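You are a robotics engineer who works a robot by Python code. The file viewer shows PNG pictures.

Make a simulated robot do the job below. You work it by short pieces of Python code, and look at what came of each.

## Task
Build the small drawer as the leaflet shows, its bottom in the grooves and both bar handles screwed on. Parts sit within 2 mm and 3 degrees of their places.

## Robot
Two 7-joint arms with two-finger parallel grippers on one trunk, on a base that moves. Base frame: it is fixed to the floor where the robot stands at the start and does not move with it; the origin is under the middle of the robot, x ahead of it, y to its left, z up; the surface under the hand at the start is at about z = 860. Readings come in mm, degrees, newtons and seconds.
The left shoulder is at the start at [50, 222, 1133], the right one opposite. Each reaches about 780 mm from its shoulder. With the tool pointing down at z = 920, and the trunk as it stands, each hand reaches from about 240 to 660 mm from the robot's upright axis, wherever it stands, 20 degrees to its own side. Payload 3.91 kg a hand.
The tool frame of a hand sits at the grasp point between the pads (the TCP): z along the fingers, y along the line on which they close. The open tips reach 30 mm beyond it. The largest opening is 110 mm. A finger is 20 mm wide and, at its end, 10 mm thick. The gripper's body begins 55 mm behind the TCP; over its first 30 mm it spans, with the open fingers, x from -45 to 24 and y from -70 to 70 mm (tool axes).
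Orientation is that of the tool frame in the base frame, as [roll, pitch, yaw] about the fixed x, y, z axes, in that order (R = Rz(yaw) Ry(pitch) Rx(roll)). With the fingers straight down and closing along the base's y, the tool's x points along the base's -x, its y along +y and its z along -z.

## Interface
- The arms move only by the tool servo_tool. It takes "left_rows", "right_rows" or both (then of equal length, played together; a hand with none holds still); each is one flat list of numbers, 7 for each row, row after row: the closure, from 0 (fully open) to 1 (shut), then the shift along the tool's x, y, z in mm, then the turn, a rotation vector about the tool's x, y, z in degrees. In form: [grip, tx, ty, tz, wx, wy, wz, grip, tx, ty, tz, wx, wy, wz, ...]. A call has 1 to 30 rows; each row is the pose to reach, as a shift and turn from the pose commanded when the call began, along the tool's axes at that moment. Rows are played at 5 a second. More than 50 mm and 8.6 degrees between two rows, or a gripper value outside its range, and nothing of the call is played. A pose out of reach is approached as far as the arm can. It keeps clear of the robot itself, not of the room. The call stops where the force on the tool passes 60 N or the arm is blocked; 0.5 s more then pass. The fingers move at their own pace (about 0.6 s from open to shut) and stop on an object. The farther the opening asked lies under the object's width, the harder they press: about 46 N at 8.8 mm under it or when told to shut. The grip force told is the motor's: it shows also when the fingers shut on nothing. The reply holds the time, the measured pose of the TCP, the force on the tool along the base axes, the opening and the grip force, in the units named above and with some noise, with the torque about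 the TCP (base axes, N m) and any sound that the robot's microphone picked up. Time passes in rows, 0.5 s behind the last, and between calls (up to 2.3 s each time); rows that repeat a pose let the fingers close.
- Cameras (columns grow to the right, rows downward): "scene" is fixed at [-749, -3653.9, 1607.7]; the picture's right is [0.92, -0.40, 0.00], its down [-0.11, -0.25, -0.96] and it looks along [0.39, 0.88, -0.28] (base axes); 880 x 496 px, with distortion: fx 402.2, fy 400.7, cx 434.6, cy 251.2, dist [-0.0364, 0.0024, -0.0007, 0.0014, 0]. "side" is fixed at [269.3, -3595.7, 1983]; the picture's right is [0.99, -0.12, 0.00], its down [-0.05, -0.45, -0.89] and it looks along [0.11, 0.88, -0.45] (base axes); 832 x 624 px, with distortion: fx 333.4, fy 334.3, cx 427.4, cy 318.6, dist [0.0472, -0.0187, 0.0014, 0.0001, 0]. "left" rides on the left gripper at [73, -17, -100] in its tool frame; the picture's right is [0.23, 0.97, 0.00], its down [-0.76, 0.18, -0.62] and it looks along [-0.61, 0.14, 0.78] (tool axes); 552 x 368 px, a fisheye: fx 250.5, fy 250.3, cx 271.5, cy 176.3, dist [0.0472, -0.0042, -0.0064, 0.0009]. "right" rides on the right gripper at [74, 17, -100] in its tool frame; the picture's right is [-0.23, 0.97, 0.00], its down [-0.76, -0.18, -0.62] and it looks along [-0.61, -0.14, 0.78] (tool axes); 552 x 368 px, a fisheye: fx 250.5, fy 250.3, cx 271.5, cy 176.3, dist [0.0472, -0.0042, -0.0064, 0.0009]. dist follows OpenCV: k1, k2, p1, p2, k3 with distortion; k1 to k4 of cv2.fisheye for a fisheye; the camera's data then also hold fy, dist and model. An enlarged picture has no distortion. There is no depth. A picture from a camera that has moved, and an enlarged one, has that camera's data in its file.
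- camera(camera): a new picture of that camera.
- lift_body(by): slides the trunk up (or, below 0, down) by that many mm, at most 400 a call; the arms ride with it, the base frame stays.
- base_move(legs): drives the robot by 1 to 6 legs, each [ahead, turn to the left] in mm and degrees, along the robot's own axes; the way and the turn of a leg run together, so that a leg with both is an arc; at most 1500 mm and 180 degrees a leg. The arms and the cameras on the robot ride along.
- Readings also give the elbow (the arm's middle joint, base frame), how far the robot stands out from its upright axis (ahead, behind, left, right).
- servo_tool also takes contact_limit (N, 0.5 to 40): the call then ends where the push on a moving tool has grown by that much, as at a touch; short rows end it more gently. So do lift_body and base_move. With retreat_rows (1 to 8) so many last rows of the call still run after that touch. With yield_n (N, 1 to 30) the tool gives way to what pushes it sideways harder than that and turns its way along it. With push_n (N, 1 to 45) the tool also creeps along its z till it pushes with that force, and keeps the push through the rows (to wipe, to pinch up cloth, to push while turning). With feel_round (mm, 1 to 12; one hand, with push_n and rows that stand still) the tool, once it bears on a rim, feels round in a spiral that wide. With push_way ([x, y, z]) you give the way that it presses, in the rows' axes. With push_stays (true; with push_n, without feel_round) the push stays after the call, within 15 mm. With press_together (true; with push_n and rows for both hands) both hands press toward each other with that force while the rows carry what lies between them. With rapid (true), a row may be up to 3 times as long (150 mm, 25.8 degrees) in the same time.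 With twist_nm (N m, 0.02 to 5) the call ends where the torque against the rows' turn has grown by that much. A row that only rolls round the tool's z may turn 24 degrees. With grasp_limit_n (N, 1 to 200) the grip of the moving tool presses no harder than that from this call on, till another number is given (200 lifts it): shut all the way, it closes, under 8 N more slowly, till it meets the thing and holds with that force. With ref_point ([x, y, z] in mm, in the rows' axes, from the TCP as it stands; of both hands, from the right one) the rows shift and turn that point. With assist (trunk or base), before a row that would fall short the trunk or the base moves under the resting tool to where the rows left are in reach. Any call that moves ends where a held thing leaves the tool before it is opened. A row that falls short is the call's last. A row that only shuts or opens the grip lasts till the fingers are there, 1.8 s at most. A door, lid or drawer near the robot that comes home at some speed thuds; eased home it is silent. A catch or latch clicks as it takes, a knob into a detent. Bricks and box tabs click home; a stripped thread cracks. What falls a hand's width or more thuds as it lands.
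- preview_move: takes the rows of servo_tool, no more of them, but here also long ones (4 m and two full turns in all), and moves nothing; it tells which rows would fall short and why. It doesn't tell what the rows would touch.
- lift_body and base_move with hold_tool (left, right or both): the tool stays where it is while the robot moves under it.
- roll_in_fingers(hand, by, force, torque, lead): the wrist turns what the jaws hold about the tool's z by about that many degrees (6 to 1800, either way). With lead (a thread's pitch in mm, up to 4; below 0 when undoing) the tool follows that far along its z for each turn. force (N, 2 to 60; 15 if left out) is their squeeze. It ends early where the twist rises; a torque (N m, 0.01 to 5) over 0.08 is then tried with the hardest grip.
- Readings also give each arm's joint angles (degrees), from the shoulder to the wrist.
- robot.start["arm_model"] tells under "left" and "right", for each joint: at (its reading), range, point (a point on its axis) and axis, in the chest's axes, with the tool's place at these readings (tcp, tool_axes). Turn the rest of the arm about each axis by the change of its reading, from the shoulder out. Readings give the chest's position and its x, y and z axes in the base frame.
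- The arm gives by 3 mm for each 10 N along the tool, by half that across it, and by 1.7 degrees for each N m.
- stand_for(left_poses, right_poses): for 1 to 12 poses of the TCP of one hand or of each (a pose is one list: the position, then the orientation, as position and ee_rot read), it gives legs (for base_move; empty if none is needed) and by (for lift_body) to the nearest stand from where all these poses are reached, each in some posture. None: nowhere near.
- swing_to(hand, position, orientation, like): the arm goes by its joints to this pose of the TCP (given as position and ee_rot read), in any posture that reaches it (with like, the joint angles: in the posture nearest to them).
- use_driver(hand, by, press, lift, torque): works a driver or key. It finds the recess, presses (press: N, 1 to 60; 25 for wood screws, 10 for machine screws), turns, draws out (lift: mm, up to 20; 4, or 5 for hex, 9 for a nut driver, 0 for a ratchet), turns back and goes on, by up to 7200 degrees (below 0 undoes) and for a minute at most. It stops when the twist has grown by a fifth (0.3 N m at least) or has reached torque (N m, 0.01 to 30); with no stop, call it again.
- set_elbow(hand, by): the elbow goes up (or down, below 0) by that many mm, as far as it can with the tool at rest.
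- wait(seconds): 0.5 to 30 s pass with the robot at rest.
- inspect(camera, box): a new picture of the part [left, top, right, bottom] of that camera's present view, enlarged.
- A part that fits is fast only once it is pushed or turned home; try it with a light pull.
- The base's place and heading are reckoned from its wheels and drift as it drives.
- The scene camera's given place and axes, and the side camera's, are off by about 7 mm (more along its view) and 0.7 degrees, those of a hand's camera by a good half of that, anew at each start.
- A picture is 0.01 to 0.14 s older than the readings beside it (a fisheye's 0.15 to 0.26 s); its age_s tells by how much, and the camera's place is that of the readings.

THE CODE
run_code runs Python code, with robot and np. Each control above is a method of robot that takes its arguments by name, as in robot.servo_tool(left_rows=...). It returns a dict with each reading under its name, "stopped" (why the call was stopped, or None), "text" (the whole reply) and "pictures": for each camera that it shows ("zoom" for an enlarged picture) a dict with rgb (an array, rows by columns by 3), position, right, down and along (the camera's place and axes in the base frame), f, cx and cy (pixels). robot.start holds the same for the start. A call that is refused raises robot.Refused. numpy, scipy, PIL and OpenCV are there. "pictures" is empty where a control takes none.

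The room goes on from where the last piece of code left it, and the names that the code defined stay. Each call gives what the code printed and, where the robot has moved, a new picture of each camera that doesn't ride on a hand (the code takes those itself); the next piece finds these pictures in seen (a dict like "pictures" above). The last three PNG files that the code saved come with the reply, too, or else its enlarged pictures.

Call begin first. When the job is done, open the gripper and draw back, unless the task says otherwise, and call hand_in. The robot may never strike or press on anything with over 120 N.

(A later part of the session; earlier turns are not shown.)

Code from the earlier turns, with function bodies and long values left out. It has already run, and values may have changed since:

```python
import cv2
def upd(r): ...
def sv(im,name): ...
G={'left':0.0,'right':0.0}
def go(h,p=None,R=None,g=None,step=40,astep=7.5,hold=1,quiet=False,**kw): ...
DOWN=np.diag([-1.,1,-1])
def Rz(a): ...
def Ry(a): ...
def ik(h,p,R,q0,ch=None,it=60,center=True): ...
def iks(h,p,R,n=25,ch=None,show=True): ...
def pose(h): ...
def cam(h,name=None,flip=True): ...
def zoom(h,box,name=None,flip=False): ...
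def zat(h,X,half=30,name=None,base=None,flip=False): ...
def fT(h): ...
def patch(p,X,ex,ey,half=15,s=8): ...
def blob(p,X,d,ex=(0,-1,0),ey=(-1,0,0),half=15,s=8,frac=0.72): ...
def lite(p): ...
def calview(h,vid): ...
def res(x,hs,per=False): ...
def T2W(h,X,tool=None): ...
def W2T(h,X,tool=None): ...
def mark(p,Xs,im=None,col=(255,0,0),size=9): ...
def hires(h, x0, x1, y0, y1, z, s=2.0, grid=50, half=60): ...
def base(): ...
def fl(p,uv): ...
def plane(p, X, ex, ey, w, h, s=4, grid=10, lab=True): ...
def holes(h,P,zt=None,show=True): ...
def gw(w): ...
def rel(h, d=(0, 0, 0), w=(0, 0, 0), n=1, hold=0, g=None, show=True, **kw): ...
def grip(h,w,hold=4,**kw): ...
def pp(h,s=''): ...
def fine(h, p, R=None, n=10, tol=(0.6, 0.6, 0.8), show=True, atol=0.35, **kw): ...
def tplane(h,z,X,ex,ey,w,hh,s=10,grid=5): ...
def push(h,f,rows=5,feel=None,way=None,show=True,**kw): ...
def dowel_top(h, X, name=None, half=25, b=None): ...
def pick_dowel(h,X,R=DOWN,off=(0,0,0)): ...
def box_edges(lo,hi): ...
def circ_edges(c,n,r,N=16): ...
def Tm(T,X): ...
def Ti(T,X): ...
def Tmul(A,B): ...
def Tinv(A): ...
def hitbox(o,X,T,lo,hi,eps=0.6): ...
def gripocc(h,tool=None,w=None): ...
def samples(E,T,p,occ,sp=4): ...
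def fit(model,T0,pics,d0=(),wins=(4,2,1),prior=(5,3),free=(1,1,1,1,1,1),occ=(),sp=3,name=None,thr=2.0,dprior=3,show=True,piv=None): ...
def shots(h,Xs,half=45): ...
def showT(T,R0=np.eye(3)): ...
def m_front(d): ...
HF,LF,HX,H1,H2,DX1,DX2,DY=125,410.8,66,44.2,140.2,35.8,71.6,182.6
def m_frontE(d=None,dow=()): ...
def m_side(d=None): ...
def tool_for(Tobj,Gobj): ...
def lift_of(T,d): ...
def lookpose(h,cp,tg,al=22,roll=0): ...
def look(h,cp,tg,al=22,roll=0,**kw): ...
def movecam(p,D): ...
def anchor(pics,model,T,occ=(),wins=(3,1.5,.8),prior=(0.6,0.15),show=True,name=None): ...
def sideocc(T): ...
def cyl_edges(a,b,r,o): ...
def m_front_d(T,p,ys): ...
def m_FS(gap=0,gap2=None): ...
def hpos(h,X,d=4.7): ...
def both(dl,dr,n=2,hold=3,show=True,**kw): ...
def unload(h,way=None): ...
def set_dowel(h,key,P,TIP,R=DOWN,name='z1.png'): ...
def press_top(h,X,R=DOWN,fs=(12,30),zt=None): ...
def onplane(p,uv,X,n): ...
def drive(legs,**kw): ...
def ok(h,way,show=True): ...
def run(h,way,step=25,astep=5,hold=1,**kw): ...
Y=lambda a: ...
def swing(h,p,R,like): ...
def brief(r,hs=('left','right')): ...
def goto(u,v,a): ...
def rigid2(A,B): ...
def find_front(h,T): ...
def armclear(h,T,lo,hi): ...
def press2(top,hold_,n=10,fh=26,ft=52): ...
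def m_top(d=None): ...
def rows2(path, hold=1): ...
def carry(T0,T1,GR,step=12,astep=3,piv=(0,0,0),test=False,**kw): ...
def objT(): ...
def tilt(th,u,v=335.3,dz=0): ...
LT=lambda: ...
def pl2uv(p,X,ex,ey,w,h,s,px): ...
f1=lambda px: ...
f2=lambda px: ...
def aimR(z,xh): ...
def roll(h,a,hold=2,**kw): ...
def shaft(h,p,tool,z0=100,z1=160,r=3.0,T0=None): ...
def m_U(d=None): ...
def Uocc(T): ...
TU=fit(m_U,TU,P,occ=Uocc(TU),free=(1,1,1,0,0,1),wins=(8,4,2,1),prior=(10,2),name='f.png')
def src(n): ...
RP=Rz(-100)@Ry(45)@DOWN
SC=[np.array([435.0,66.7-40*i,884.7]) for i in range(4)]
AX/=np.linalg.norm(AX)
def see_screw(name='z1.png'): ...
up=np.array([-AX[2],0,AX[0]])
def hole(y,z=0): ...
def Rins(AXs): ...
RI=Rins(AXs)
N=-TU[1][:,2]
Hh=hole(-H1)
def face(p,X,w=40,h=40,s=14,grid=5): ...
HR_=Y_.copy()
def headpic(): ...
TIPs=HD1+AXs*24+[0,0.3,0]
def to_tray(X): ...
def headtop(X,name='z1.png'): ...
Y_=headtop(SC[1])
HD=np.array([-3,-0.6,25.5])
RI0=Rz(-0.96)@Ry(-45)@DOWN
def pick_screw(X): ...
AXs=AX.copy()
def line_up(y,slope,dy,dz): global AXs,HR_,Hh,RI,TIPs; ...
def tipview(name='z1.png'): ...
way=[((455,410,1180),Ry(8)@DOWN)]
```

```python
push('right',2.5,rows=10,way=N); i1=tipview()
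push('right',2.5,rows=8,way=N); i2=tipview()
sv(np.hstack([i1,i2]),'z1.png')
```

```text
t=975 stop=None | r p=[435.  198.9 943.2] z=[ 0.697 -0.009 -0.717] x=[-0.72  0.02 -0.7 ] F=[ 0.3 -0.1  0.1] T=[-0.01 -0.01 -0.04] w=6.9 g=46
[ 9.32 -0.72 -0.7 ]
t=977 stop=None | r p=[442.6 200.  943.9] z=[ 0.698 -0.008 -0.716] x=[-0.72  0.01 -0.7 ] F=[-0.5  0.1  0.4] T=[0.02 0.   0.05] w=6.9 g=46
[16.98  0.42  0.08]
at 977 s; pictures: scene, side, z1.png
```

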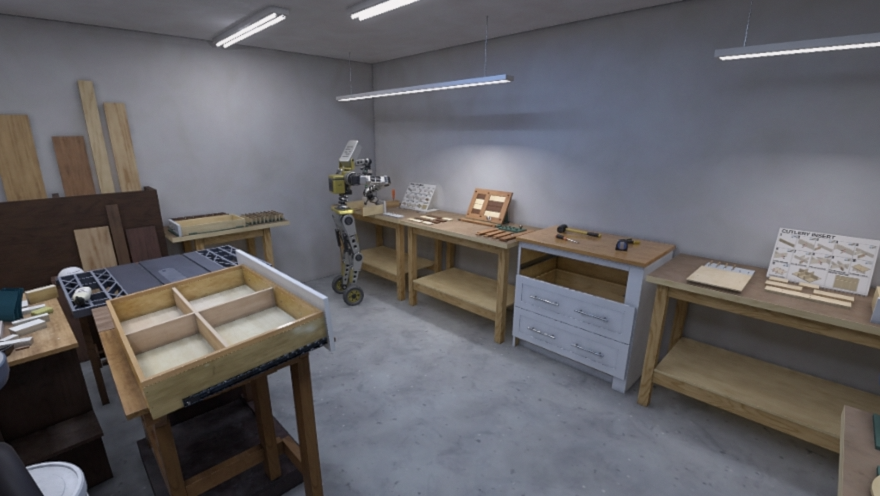

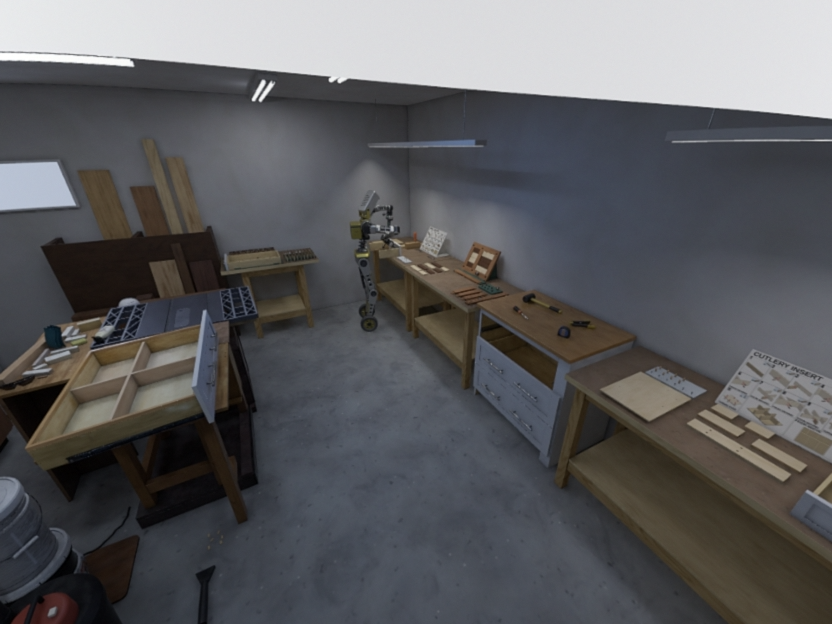

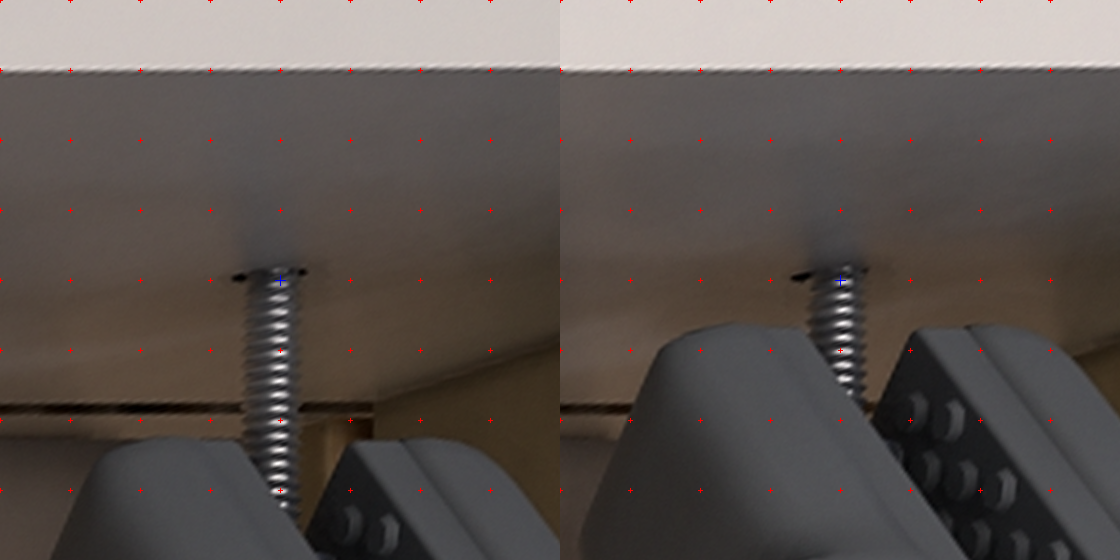

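```python
push('right',2.5,rows=4,way=N); print(T2W('right',TIPs)-HR_)
grip('right',16)
rel('right',-N*25+[0,0,12],n=3,hold=1,show=False); rel('right',(0,0,70),n=3,hold=2)
im=tipview()
def CH(u,v,a,z): return (np.array([u,v,z])+Rz(a)@np.array([2,0,0]),Rz(a))
def best(h,p,R,ch,seeds):
    o=[]
    for q0 in seeds:
        q,err,mg,el=ik(h,p,R,q0,ch,it=40)
        if err<1: o.append((mg,q,el))
    return max(o,key=lambda t:t[0]) if o else (-1,None,None)
def RD(xdir,lean=(0,0)): return aimR(N+np.array([0,lean[0],lean[1]]),xdir)
import time; t0=time.time()
for st in ((90,-100,90,1143),(90,-200,90,1143),(20,-30,60,1143),(-40,60,45,1143),(-100,150,25,1143)):
    ch=CH(*st); print('stand',st)
    for nm,h,p,R in (('outer1','left',(298,198,925),RD((0,-1,0))),('inner1','left',(298,294,925),RD((0,0,1))),('hold1 cam-v','right',(522,246,950),Rz(90)@DOWN),('hold1 cam+v','right',(522,246,950),Rz(-90)@DOWN)):
        o=iks(h,p,R,n=12,ch=ch,show=False)
        print('   ',nm,[(np.round(q).astype(int).tolist(),round(mg),np.round(el).astype(int).tolist()) for q,mg,el in o[:2]])
print(time.time()-t0)
```

```text
t=978 stop=None | r p=[445.9 198.8 943.2] z=[ 0.697 -0.006 -0.717] x=[-0.72  0.02 -0.7 ] F=[-1.4  0.1 -0.6] T=[-0.02  0.01  0.02] w=6.9 g=46
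[20.23 -0.7  -0.69]
t=980 stop=None | r p=[445.6 198.5 944.5] z=[ 0.697 -0.008 -0.717] x=[-0.72  0.02 -0.7 ] F=[-0.6 -0.6  0.2] T=[0.02 0.02 0.04] w=15.4 g=0
t=982 stop=None | r p=[ 420.3  199.3 1026.5] z=[ 0.696 -0.006 -0.718] x=[-0.72  0.01 -0.7 ] F=[0.3 0.3 0.1] T=[-0.03 -0.01  0.01] w=15.4 g=0
[-5.38 -0.22 82.53]
stand (90, -100, 90, 1143)
    outer1 [([50, 13, -92, 99, 15, 4, 125], 36, [-178, 179, 955]), ([57, 12, -99, 99, -113, -9, -102], 35, [-175, 199, 981])]
    inner1 [([55, 9, -86, 80, -13, 20, -112], 32, [-158, 196, 973]), ([74, 6, -112, 80, -126, -27, 20], 29, [-143, 236, 1053])]
    hold1 cam-v [([-5, 105, -6, 112, 100, -75, 20], 32, [601, -22, 1214]), ([126, -7, 127, 112, 61, 52, 97], 16, [292, 199, 1309])]
    hold1 cam+v [([91, 90, -91, 112, -90, 89, 22], 26, [610, -29, 1143]), ([-10, 89, 10, 112, -91, 90, 22], 25, [610, -29, 1138])]
stand (90, -200, 90, 1143)
    outer1 [([64, 8, -98, 79, 22, 21, 132], 31, [-155, 118, 1010]), ([74, 5, -113, 79, -127, -28, -68], 28, [-142, 137, 1054])]
    inner1 [([62, -2, -85, 48, -9, 41, -112], 21, [-101, 114, 1004]), ([52, -5, -62, 48, -43, 45, -98], 18, [-87, 89, 968])]
    hold1 cam-v [([81, 71, -79, 89, 87, -92, 17], 23, [588, -35, 1129]), ([114, -9, 122, 89, 63, 65, 113], 14, [284, 128, 1253])]
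    hold1 cam+v [([82, 71, -81, 89, -93, 92, 17], 23, [588, -35, 1131]), ([-44, 123, 21, 89, -63, 65, 11], 22, [557, -17, 1252])]
stand (20, -30, 60, 1143)
    outer1 [([17, 20, -65, 116, -11, -17, 124], 28, [-172, 247, 872]), ([-3, 6, -45, 116, -139, 25, -126], 25, [-160, 131, 845])]
    inner1 [([34, 29, -69, 108, -25, -8, -113], 36, [-179, 326, 924]), ([54, 32, -93, 108, -63, -22, -62], 36, [-161, 380, 988])]
    hold1 cam-v [([94, 53, -97, 89, 93, -87, 6], 28, [532, -42, 1155])]
    hold1 cam+v [([95, 53, -97, 89, -87, 87, 6], 28, [531, -42, 1156])]
stand (-40, 60, 45, 1143)
    outer1 [([5, 8, -63, 115, -38, -27, 133], 29, [-154, 295, 848]), ([73, 4, -124, 115, -38, -78, -157], 15, [37, 454, 1044])]
    inner1 [([23, 25, -67, 115, -38, -27, -113], 29, [-154, 414, 891]), ([47, 29, -91, 115, -48, -42, -85], 29, [-112, 482, 957])]
    hold1 cam-v [([95, 43, -98, 78, 94, -86, -10], 29, [450, -33, 1158])]
    hold1 cam+v [([95, 43, -99, 78, -85, 86, -10], 29, [450, -33, 1160]), ([84, 43, -81, 78, 85, -94, 170], 2, [450, -33, 1121])]
stand (-100, 150, 25, 1143)
    outer1 [([4, 0, -62, 108, -62, -41, 149], 23, [-111, 372, 847]), ([71, -2, -121, 108, -27, -94, -159], 13, [116, 467, 1038])]
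    inner1 [([15, 20, -62, 116, -51, -44, -111], 28, [-104, 485, 870]), ([17, 20, -64, 116, 129, 45, 70], 28, [-100, 490, 873])]
    hold1 cam-v [([90, 18, -92, 46, 91, -89, -37], 26, [334, 27, 1144]), ([69, -15, 23, 46, -29, -111, -71], 4, [264, 149, 1055])]
    hold1 cam+v [([92, 18, -95, 46, -85, 88, -37], 27, [334, 28, 1150]), ([84, 17, -76, 46, 77, -95, 143], 20, [332, 29, 1119])]
12.4911949634552
at 982 s; pictures: scene, side, z1.png
```

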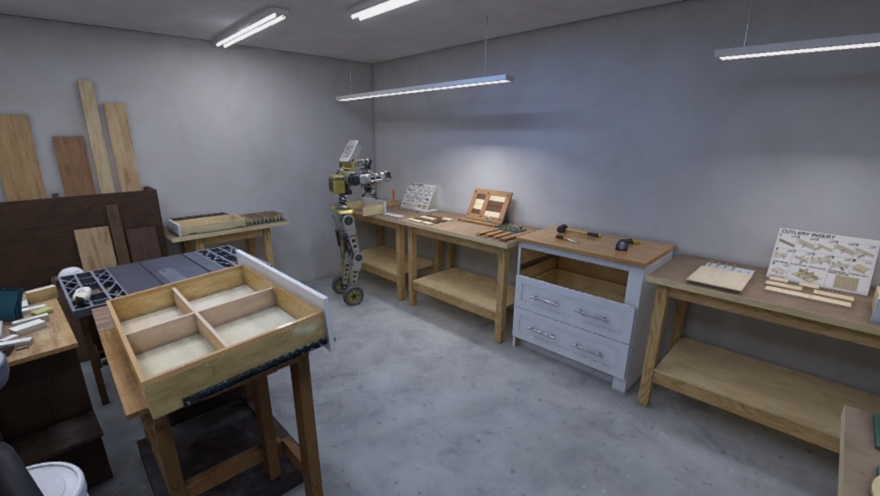

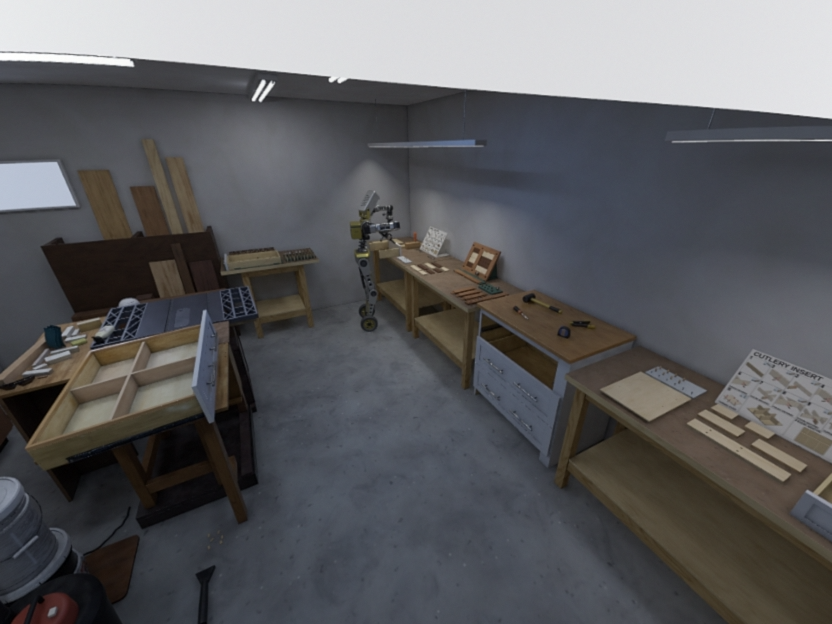

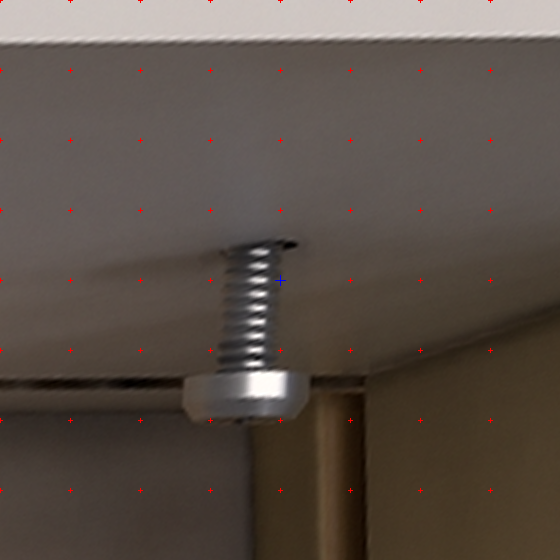

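```python
way=[((430,120,1130),Ry(-15)@DOWN)]
if ok('right',way): run('right',way)
way=[((453,500,1240),Ry(-15)@DOWN)]
if ok('left',way): run('left',way)
drive([(-230,0)])
b=base(); tg=np.array([95,-110.]); d=tg-b[:2]; ang=np.degrees(np.arctan2(-d[1],-d[0])); print(ang,np.linalg.norm(d))
drive([(0,ang-b[2])])
zoom('side',[320,215,420,300],'z1.png')
```

```text
every row is in reach
t=983 stop=None | r p=[ 430.1  120.7 1129.7] z=[ 0.267 -0.001 -0.964] x=[-0.96  0.   -0.27] F=[-0.1  0.   1. ] T=[ 0.    0.01 -0.05] w=15.4 g=0
[105.0, 25.2, -89.6, 118.3, -90.1, 87.2, -98.3]
every row is in reach
t=985 stop=None | l p=[ 453.6  498.5 1239.4] z=[ 0.255  0.003 -0.967] x=[-0.97  0.01 -0.26] F=[-0.8 -0.  -1.9] T=[0.03 0.01 0.01] w=26.8 g=46
[137.2, 81.7, -97.1, 125.0, 106.4, -110.0, 56.4]
t=987 stop=None | l p=[ 224.5  550.2 1240.5] z=[ 0.261  0.004 -0.965] x=[-0.97  0.   -0.26] F=[-0.5 -0.3 -0.4] T=[-0.03 -0.06 -0.03] w=26.8 g=46 | r p=[ 202.4  172.9 1129.8] z=[ 0.267 -0.    -0.964] x=[-0.96 -0.   -0.27] F=[-1.3  0.7  0.4] T=[-0.   -0.04  0.  ] w=15.4 g=0
base [-146.36  280.58  -11.8 ] out [399.0, 293.0, 577.0, 384.0]
121.7143938488915 459.139127087911
t=993 stop=None | l p=[-609.4  357.7 1240.3] z=[-0.184  0.177 -0.967] x=[ 0.68 -0.69 -0.26] F=[ 1.  -0.5 -0.9] T=[ 0.   -0.02  0.03] w=26.8 g=46 | r p=[-325.5  608.2 1129.3] z=[-0.185  0.186 -0.965] x=[ 0.68 -0.68 -0.26] F=[-0.3 -0.6 -0.1] T=[ 0.03 -0.   -0.02] w=15.4 g=0
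base [-153.68  278.03  122.7 ] out [402.0, 293.0, 577.0, 384.0]
at 993 s; pictures: scene, side, z1.png
```

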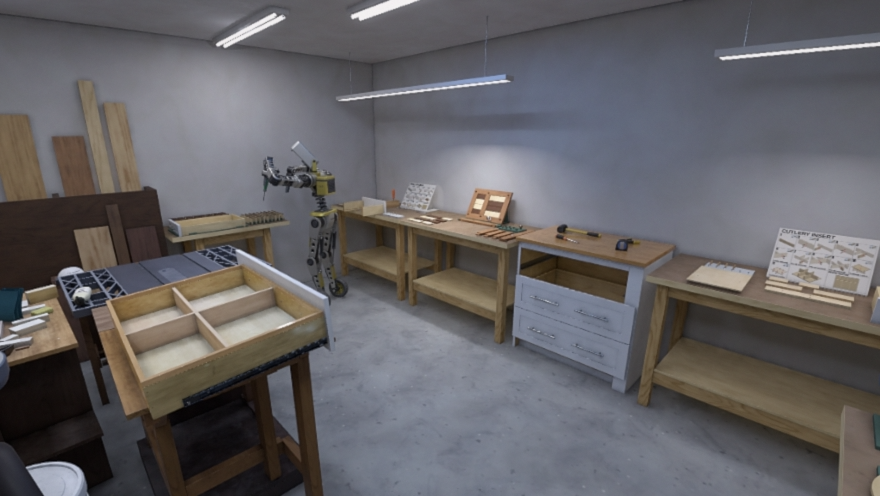

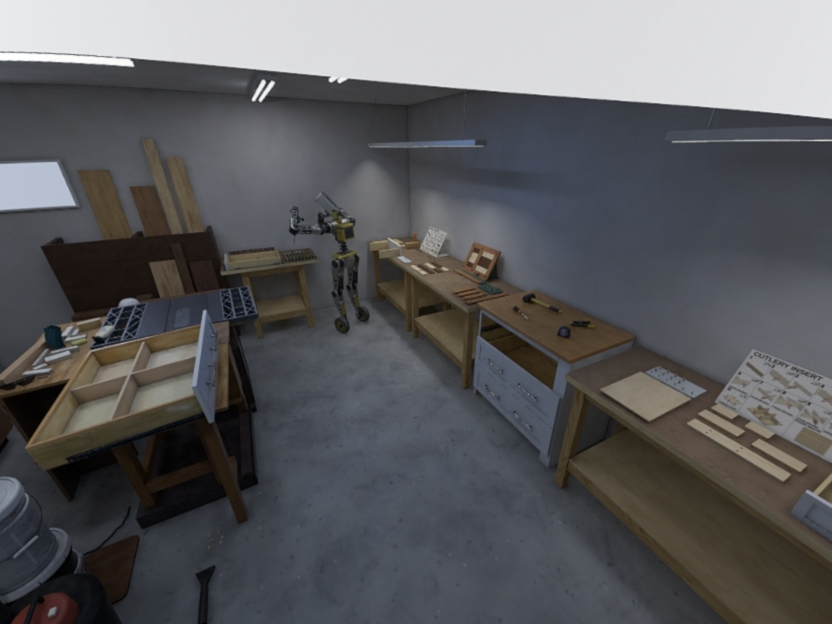

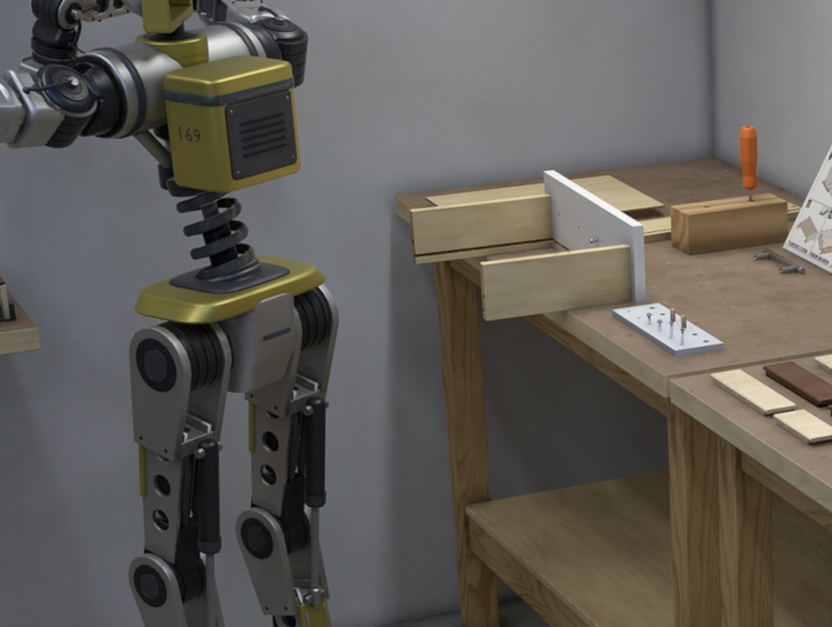

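```python
drive([(0,103-base()[2])]); drive([(-340,0)])
b=base(); tg=np.array([88,-190.]); d=tg-b[:2]; ang=np.degrees(np.arctan2(-d[1],-d[0])); print(ang,np.linalg.norm(d))
drive([(0,ang-b[2])]); drive([(-np.linalg.norm(tg-base()[:2]),0)]); drive([(0,90-base()[2])])
zoom('side',[320,215,420,300],'z1.png')
```

```text
t=994 stop=None | l p=[-555.4  507.  1239.1] z=[-0.115  0.23  -0.966] x=[ 0.41 -0.88 -0.26] F=[ 0.3  0.2 -1.1] T=[-0.   -0.03 -0.02] w=26.8 g=46 | r p=[-204.9  648.  1129.5] z=[-0.113  0.237 -0.965] x=[ 0.41 -0.87 -0.26] F=[ 0.2 -1.2 -1. ] T=[-0.01 -0.06  0.03] w=15.4 g=0
base [-149.57  282.6   103.3 ] out [401.0, 293.0, 577.0, 384.0]
t=996 stop=None | l p=[-478.4  176.1 1240.9] z=[-0.114  0.229 -0.967] x=[ 0.41 -0.88 -0.26] F=[ 0.3 -0.9 -1.3] T=[-0.01  0.    0.  ] w=26.8 g=46 | r p=[-127.5  317.3 1128.5] z=[-0.112  0.237 -0.965] x=[ 0.41 -0.87 -0.26] F=[0.1 1.2 0. ] T=[-0.   -0.03  0.  ] w=15.4 g=0
base [-72.41 -56.55 103.2 ] out [402.0, 293.0, 577.0, 384.0]
140.24034554034256 208.66305417158253
t=999 stop=None | l p=[-534.4 -120.5 1239.1] z=[-0.229  0.113 -0.967] x=[ 0.86 -0.44 -0.26] F=[-0.2  0.3 -0.5] T=[-0.02  0.02  0.  ] w=26.8 g=46 | r p=[-342.2  207.5 1128.2] z=[-0.233  0.12  -0.965] x=[ 0.86 -0.44 -0.26] F=[ 0.5 -0.1 -0.5] T=[0. 0. 0.] w=15.4 g=0
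base [-67.75 -48.13 141.1 ] out [402.0, 293.0, 577.0, 384.0]
t=1001 stop=None | l p=[-368.8 -252.3 1239.9] z=[-0.231  0.113 -0.966] x=[ 0.86 -0.44 -0.26] F=[-0.9 -0.3 -1.1] T=[-0.   -0.01 -0.04] w=26.8 g=46 | r p=[-177.    73.7 1129.5] z=[-0.236  0.119 -0.965] x=[ 0.86 -0.44 -0.26] F=[-0.1 -0.8  0.8] T=[ 0.01 -0.01  0.02] w=15.4 g=0
base [  91.55 -187.63  141.3 ] out [401.0, 293.0, 577.0, 384.0]
t=1004 stop=None | l p=[-243.5  135.8 1240.5] z=[-0.052  0.25  -0.967] x=[ 0.18 -0.95 -0.26] F=[ 0.1 -0.5 -1.3] T=[-0.01  0.01 -0.02] w=26.8 g=46 | r p=[ 130.8  186.7 1128.9] z=[-0.048  0.256 -0.965] x=[ 0.18 -0.95 -0.26] F=[-0.8 -0.4 -0.2] T=[ 0.02 -0.02 -0.01] w=15.4 g=0
base [  87.7  -186.22   88.7 ] out [402.0, 293.0, 577.0, 384.0]
at 1004 s; pictures: scene, side, z1.png
```

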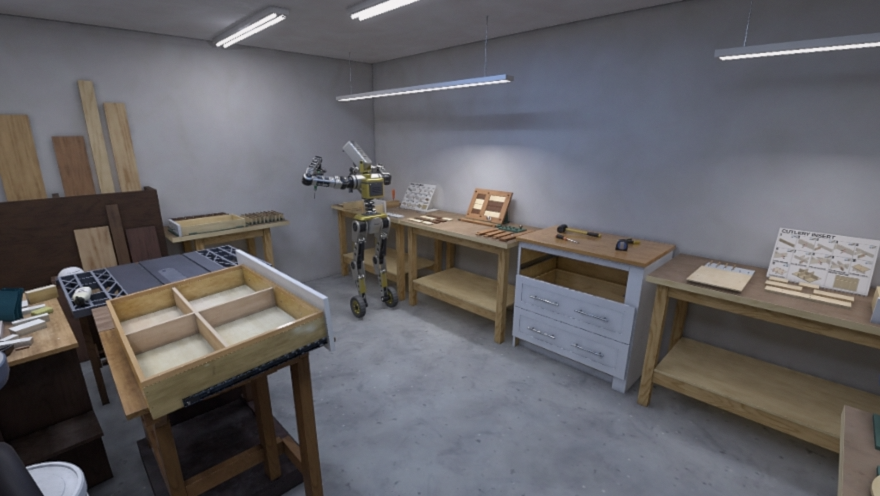

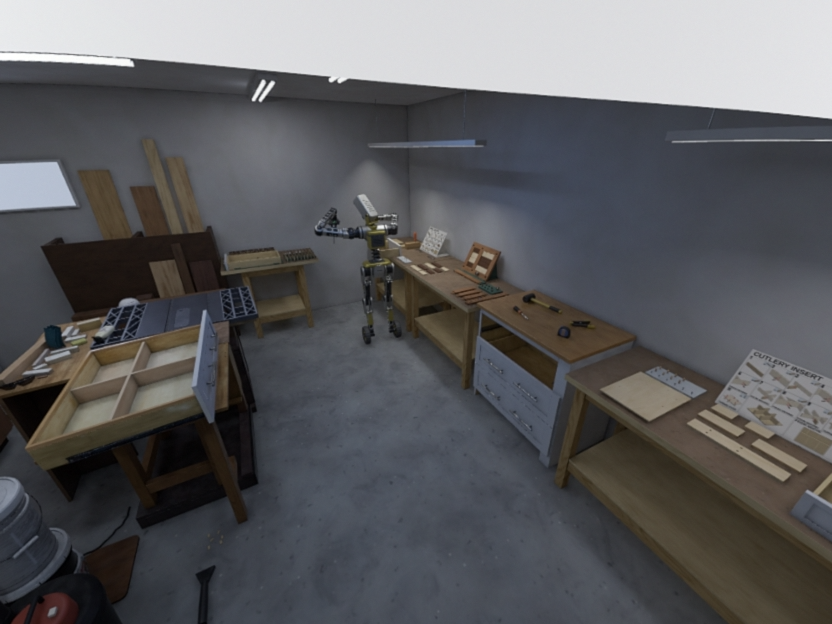

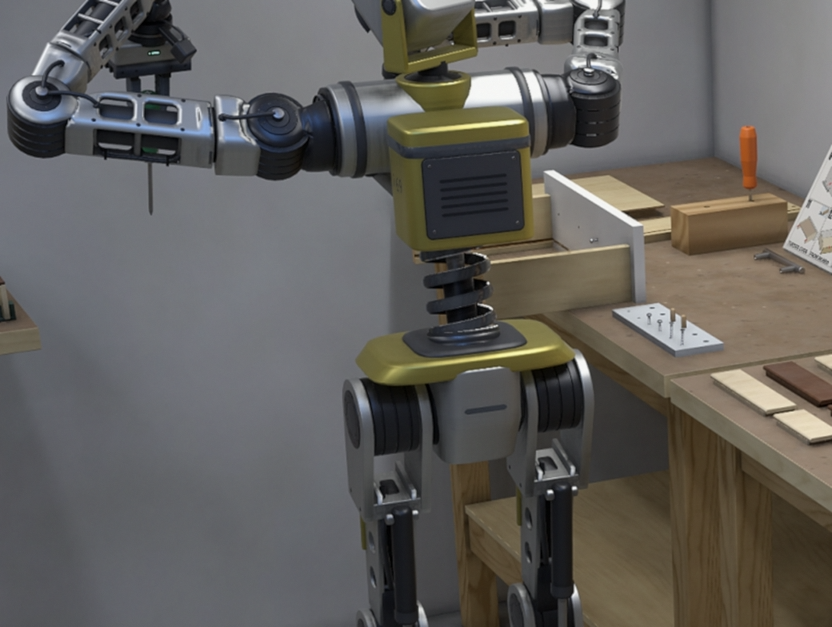

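```python
drive([(130,0)])
RH=Rz(-90)@Ry(15)@DOWN
G['right']=gw(30)
way=[((400,250,1130),Rz(30)@DOWN),((560,220,1110),Rz(-40)@DOWN),((720,215,1010),RH)]
if ok('right',way): run('right',way,hold=3)
b=cam('right'); sv(b['rgb'],'z1.png')
sv(hires('right',700,830,150,340,865,s=4,grid=10),'z2.png')
```

```text
t=1005 stop=None | l p=[-241.3  264.4 1240.2] z=[-0.052  0.25  -0.967] x=[ 0.18 -0.95 -0.26] F=[-0.6 -0.2 -0.6] T=[-0.04 -0.01  0.  ] w=26.8 g=46 | r p=[ 133.5  313.5 1128.6] z=[-0.048  0.256 -0.965] x=[ 0.18 -0.95 -0.26] F=[-1.1 -0.1  0.2] T=[-0.   -0.01 -0.01] w=15.4 g=0
base [ 92.55 -52.73  89.3 ] out [402.0, 293.0, 577.0, 384.0]
right hand would fall short: row 3 (row 3: joint 7 at its end (1 is at the shoulder); short by 110.0 mm and 181.0 degrees; another posture of the arm reaches the last pos
at 1005 s; pictures: scene, side, z1.png, z2.png
```

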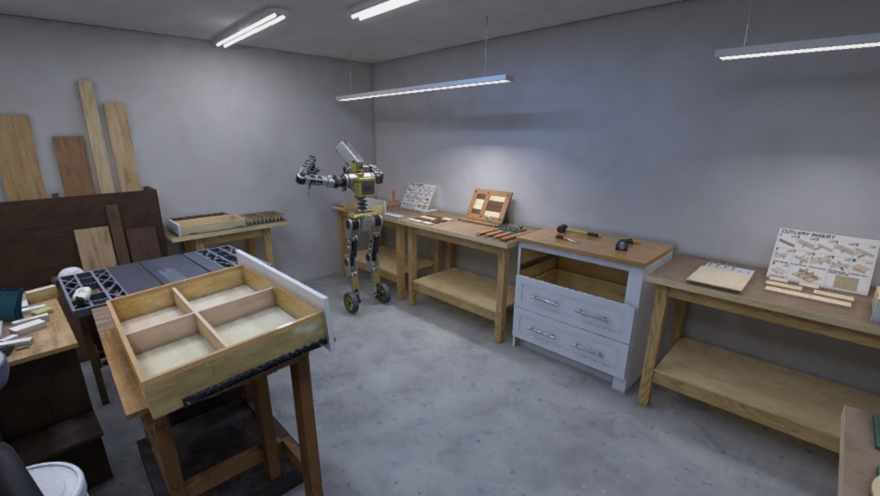

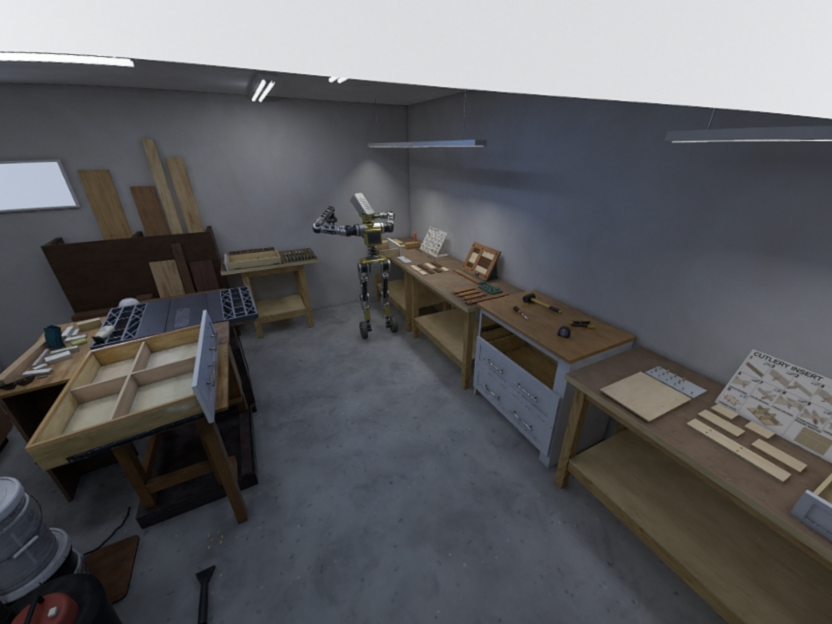

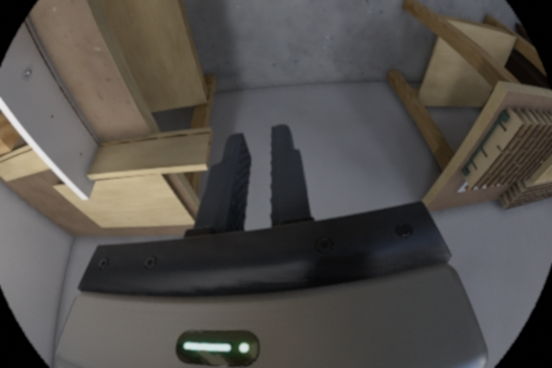

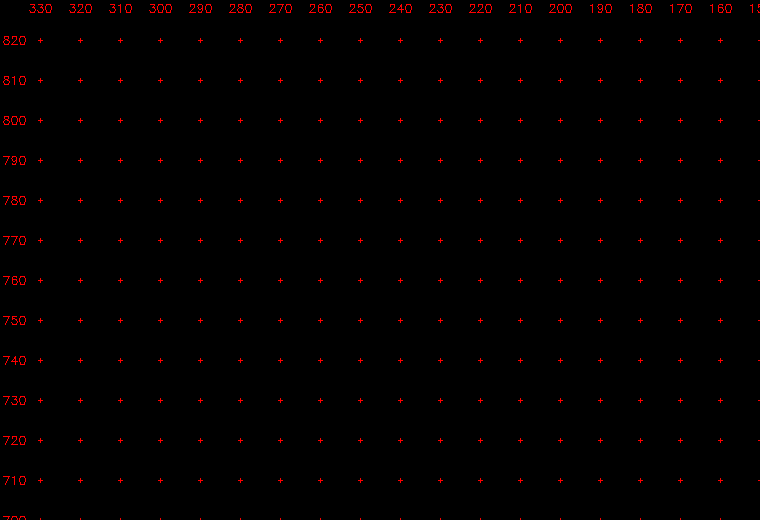

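```python
RH=Rz(-90)@DOWN
r=upd(robot.lift_body(by=-100)); brief(r)
way=[((150,310,1100),Rz(130)@DOWN),((400,290,1090),Rz(200)@DOWN),((600,240,1060),Rz(250)@DOWN),((735,225,985),RH)]
if ok('right',way):
    run('right',way,hold=3)
    b=cam('right'); sv(b['rgb'][::-1,::-1].copy(),'z1.png')
    sv(hires('right',700,830,150,340,865,s=4,grid=10),'z2.png')
```

```text
t=1007 stop=None | l p=[-242.6  265.2 1140.3] z=[-0.052  0.252 -0.966] x=[ 0.18 -0.95 -0.26] F=[ 0.5  0.4 -1.4] T=[ 0.04  0.03 -0.01] w=26.8 g=46 | r p=[ 132.9  314.1 1029.5] z=[-0.048  0.26  -0.965] x=[ 0.18 -0.95 -0.26] F=[0.5 0.5 0.5] T=[ 0.02  0.03 -0.03] w=15.4 g=0
right hand would fall short: row 2, 3, 4 (row 2: joint 6, 7 at its end (1 is at the shoulder); short by 146.0 mm and 41.0 degrees; another posture of the arm reaches the
at 1007 s; pictures: scene, side
```

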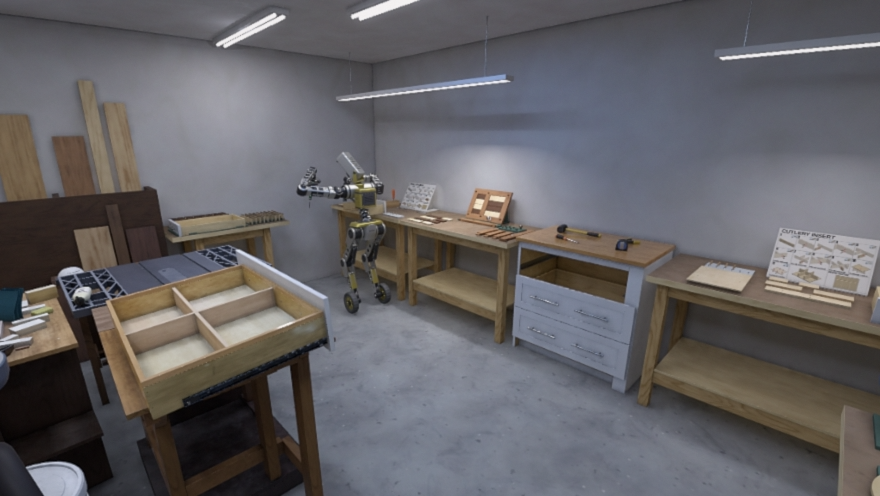

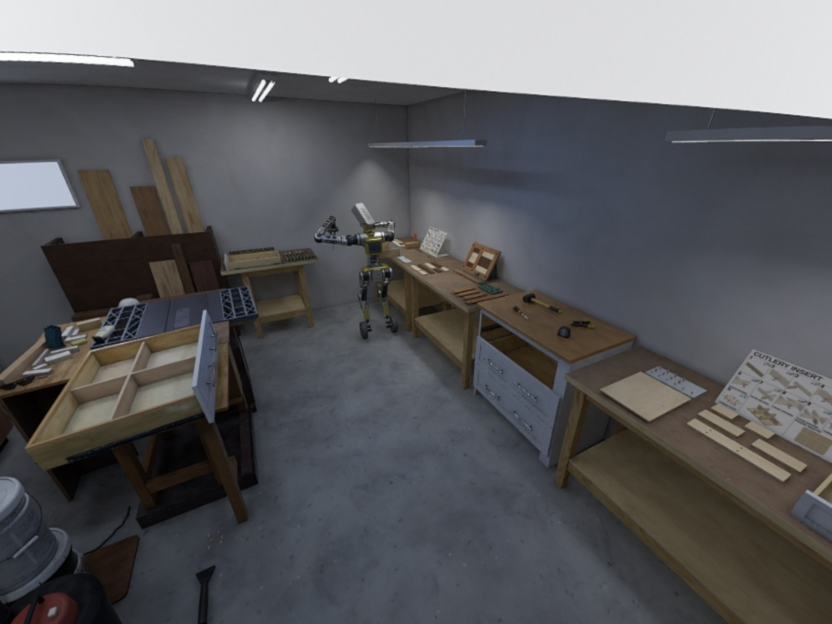

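```python
way=[((170,300,1080),Rz(80)@DOWN),((400,270,1080),Rz(20)@DOWN)]
if ok('right',way):
    run('right',way)
    way=[((600,240,1060),Rz(-50)@DOWN),((735,225,985),RH)]
    if ok('right',way):
        run('right',way,hold=3)
        b=cam('right'); sv(b['rgb'][::-1,::-1].copy(),'z1.png')
        sv(hires('right',700,830,150,340,865,s=4,grid=10),'z2.png')
```

```text
every row is in reach
t=1012 stop=None | r p=[ 400.4  269.6 1078.8] z=[ 0.003  0.001 -1.   ] x=[-0.94 -0.35 -0.  ] F=[-1.1 -0.2 -0.6] T=[0.   0.03 0.  ] w=29.6 g=0
[111.9, 73.4, -86.4, 121.7, -71.2, 107.3, -60.2]
every row is in reach
t=1018 stop=None | r p=[736.1 225.4 986.6] z=[ 0.    -0.002 -1.   ] x=[-0.  1. -0.] F=[ 0.6 -0.1  0.7] T=[-0.   -0.01 -0.01] w=29.6 g=0
[97.5, 97.7, -88.7, 78.0, -92.8, 98.4, -21.1]
at 1018 s; pictures: scene, side, z1.png, z2.png
```

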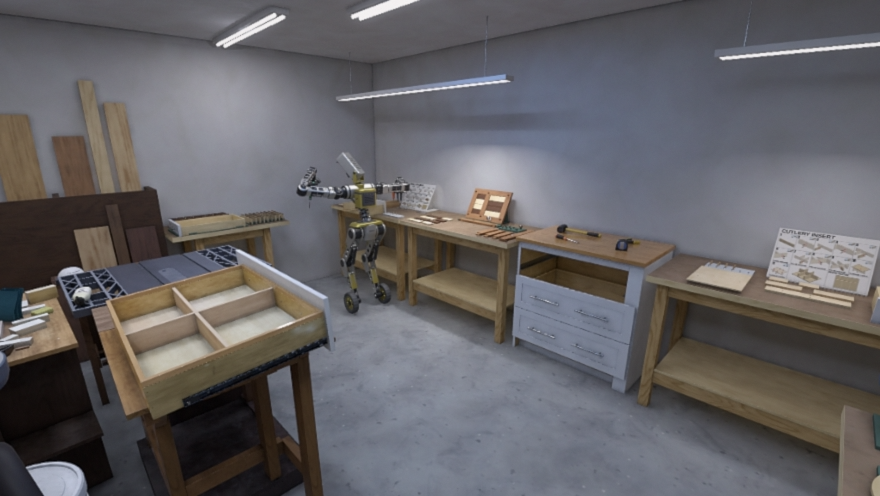

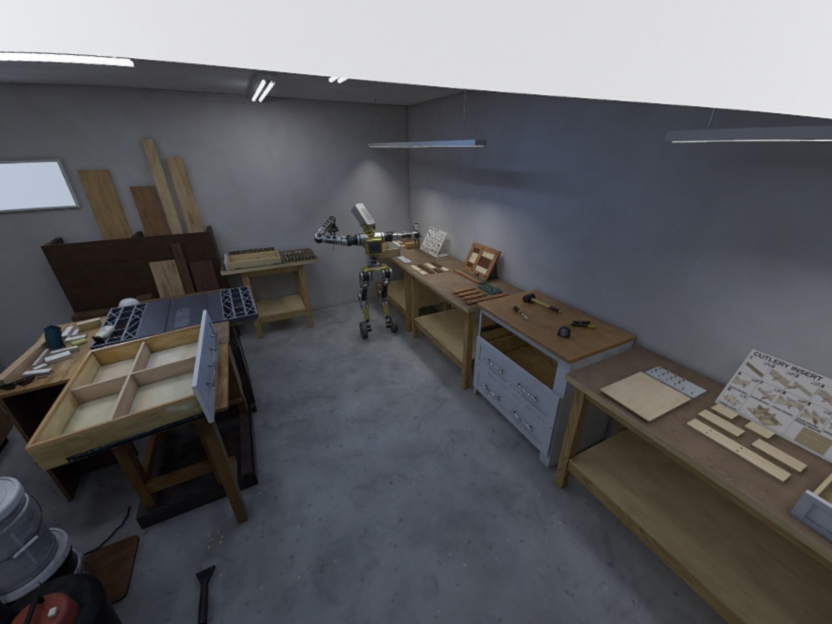

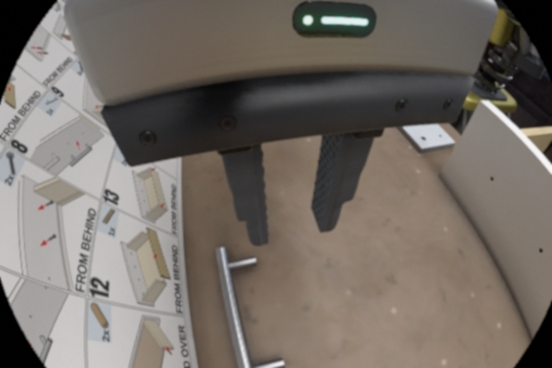

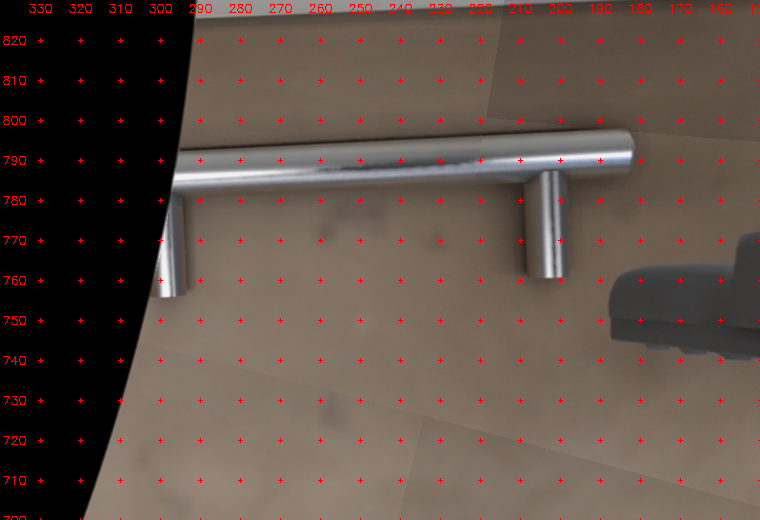

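```python
b1=b
Rt=Rz(-90)@Ry(18)@DOWN
go('right',(738,235,975),Rt,hold=3)
b2=cam('right'); sv(np.hstack([b1['rgb'][::-1,::-1],b2['rgb'][::-1,::-1]]),'z1.png')
sv(hires('right',740,840,165,335,864.7,s=6,grid=10,half=45),'z2.png')
# leaflet plane by matching the two views
def lf(lean,u0=827.):
    X=np.array([u0,250,858.7]); ey=np.array([np.sin(np.radians(lean)),0,np.cos(np.radians(lean))]); ex=np.array([0.035,-1,0])
    A,B=[cv2.GaussianBlur(plane(p,X+ey*70+ex*20,ex,-ey,110,110,1.5,0).astype(np.float32).mean(2),(0,0),1) for p in (b1,b2)]
    m=(A>5)&(B>5); return np.corrcoef(A[m],B[m])[0,1]
print([(l,round(lf(l),2)) for l in range(10,46,3)])
```

```text
t=1020 stop=None | r p=[736.9 233.3 973.8] z=[-0.002  0.304 -0.953] x=[0.   0.95 0.3 ] F=[ 0.2  0.2 -0.3] T=[-0.05 -0.02 -0.02] w=29.6 g=0
[(10, np.float64(0.81)), (13, np.float64(0.84)), (16, np.float64(0.88)), (19, np.float64(0.92)), (22, np.float64(0.96)), (25, np.float64(0.98)), (28, np.float64(0.98)), (31, np.float64(0.95)), (34, np.float64(0.91)), (37, np.float64(0.87)), (40, np.float64(0.84)), (43, np.float64(0.81))]
at 1020 s; pictures: scene, side, z1.png, z2.png
```

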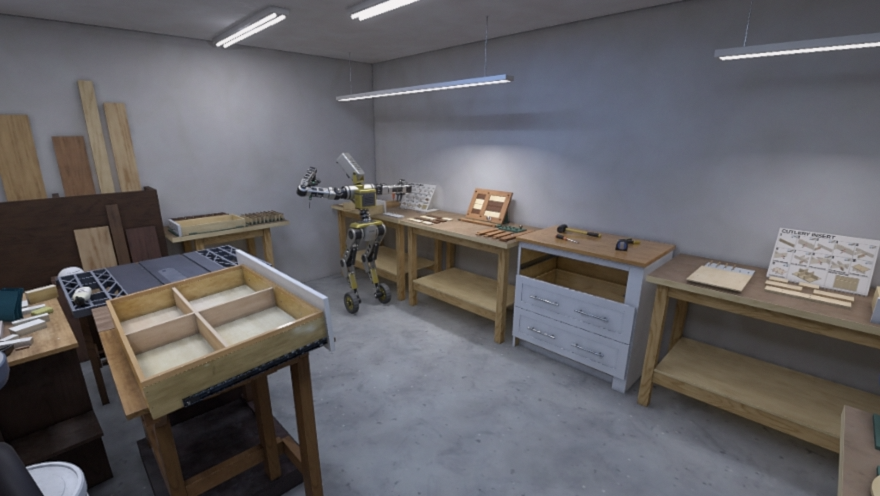

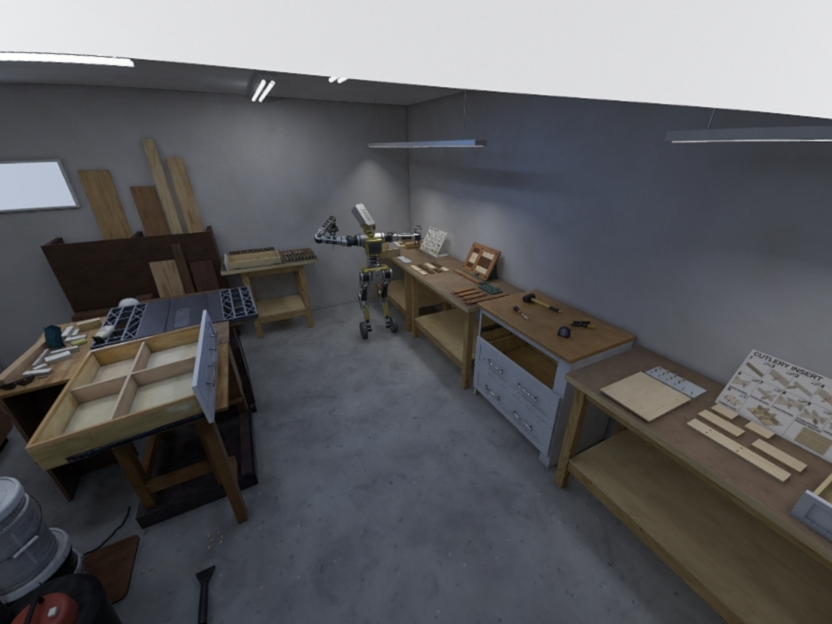

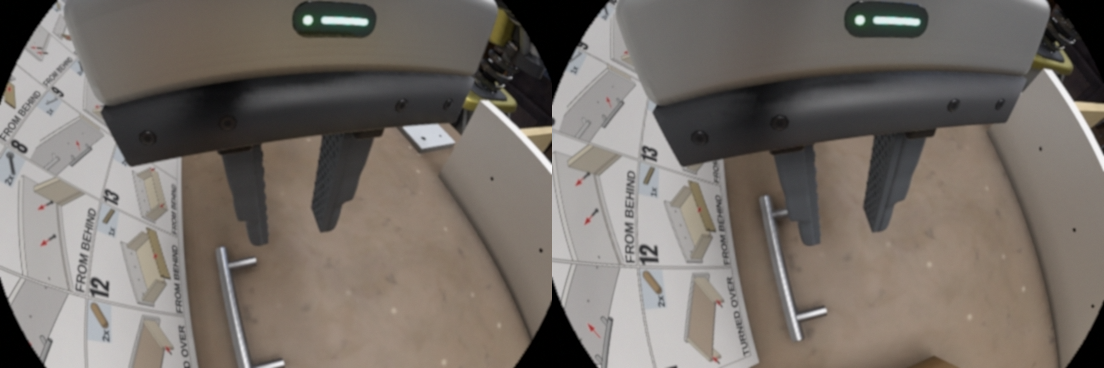

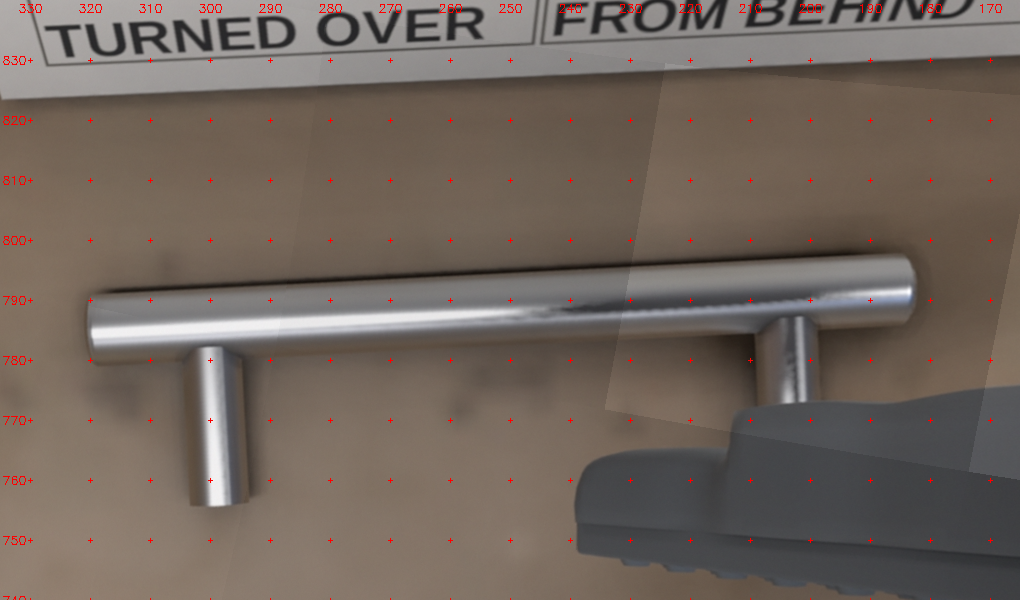

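```python
HC=np.array([788.6,251.7,864.7]); RG=Rz(2.7)@Ry(-1.9)@RH; HB=np.array([0,-0.8,27.5])
G['right']=gw(26)
way=[(HC-RG@HB+[-30,0,75],RG),(HC-RG@HB+[0,0,22],RG)]
if ok('right',way):
    run('right',way,hold=2,contact_limit=8)
    fine('right',HC-RG@HB+[0,0,12],RG,tol=(0.8,1.2,1.5),atol=0.4,n=6)
    sv(hires('right',750,830,200,335,864.7,s=6,grid=10,half=45),'z2.png'); cam('right','z1.png')
```

```text
every row is in reach
t=1025 stop=None | r p=[787.7 251.9 914.2] z=[ 0.033  0.005 -0.999] x=[-0.05  1.    0.  ] F=[-0.  -0.6 -0.2] T=[ 0.02 -0.01  0.02] w=25.9 g=0
[86.7, 87.3, -93.1, 56.7, -88.2, 83.3, -34.6]
tries 3 t=1028 stop=None | r p=[788.8 250.7 904.4] z=[ 0.028  0.005 -1.   ] x=[-0.05  1.    0.  ] F=[0.7 0.2 0.1] T=[-0.    0.02 -0.01] w=25.9 g=0
at 1028 s; pictures: scene, side, z2.png, z1.png
```

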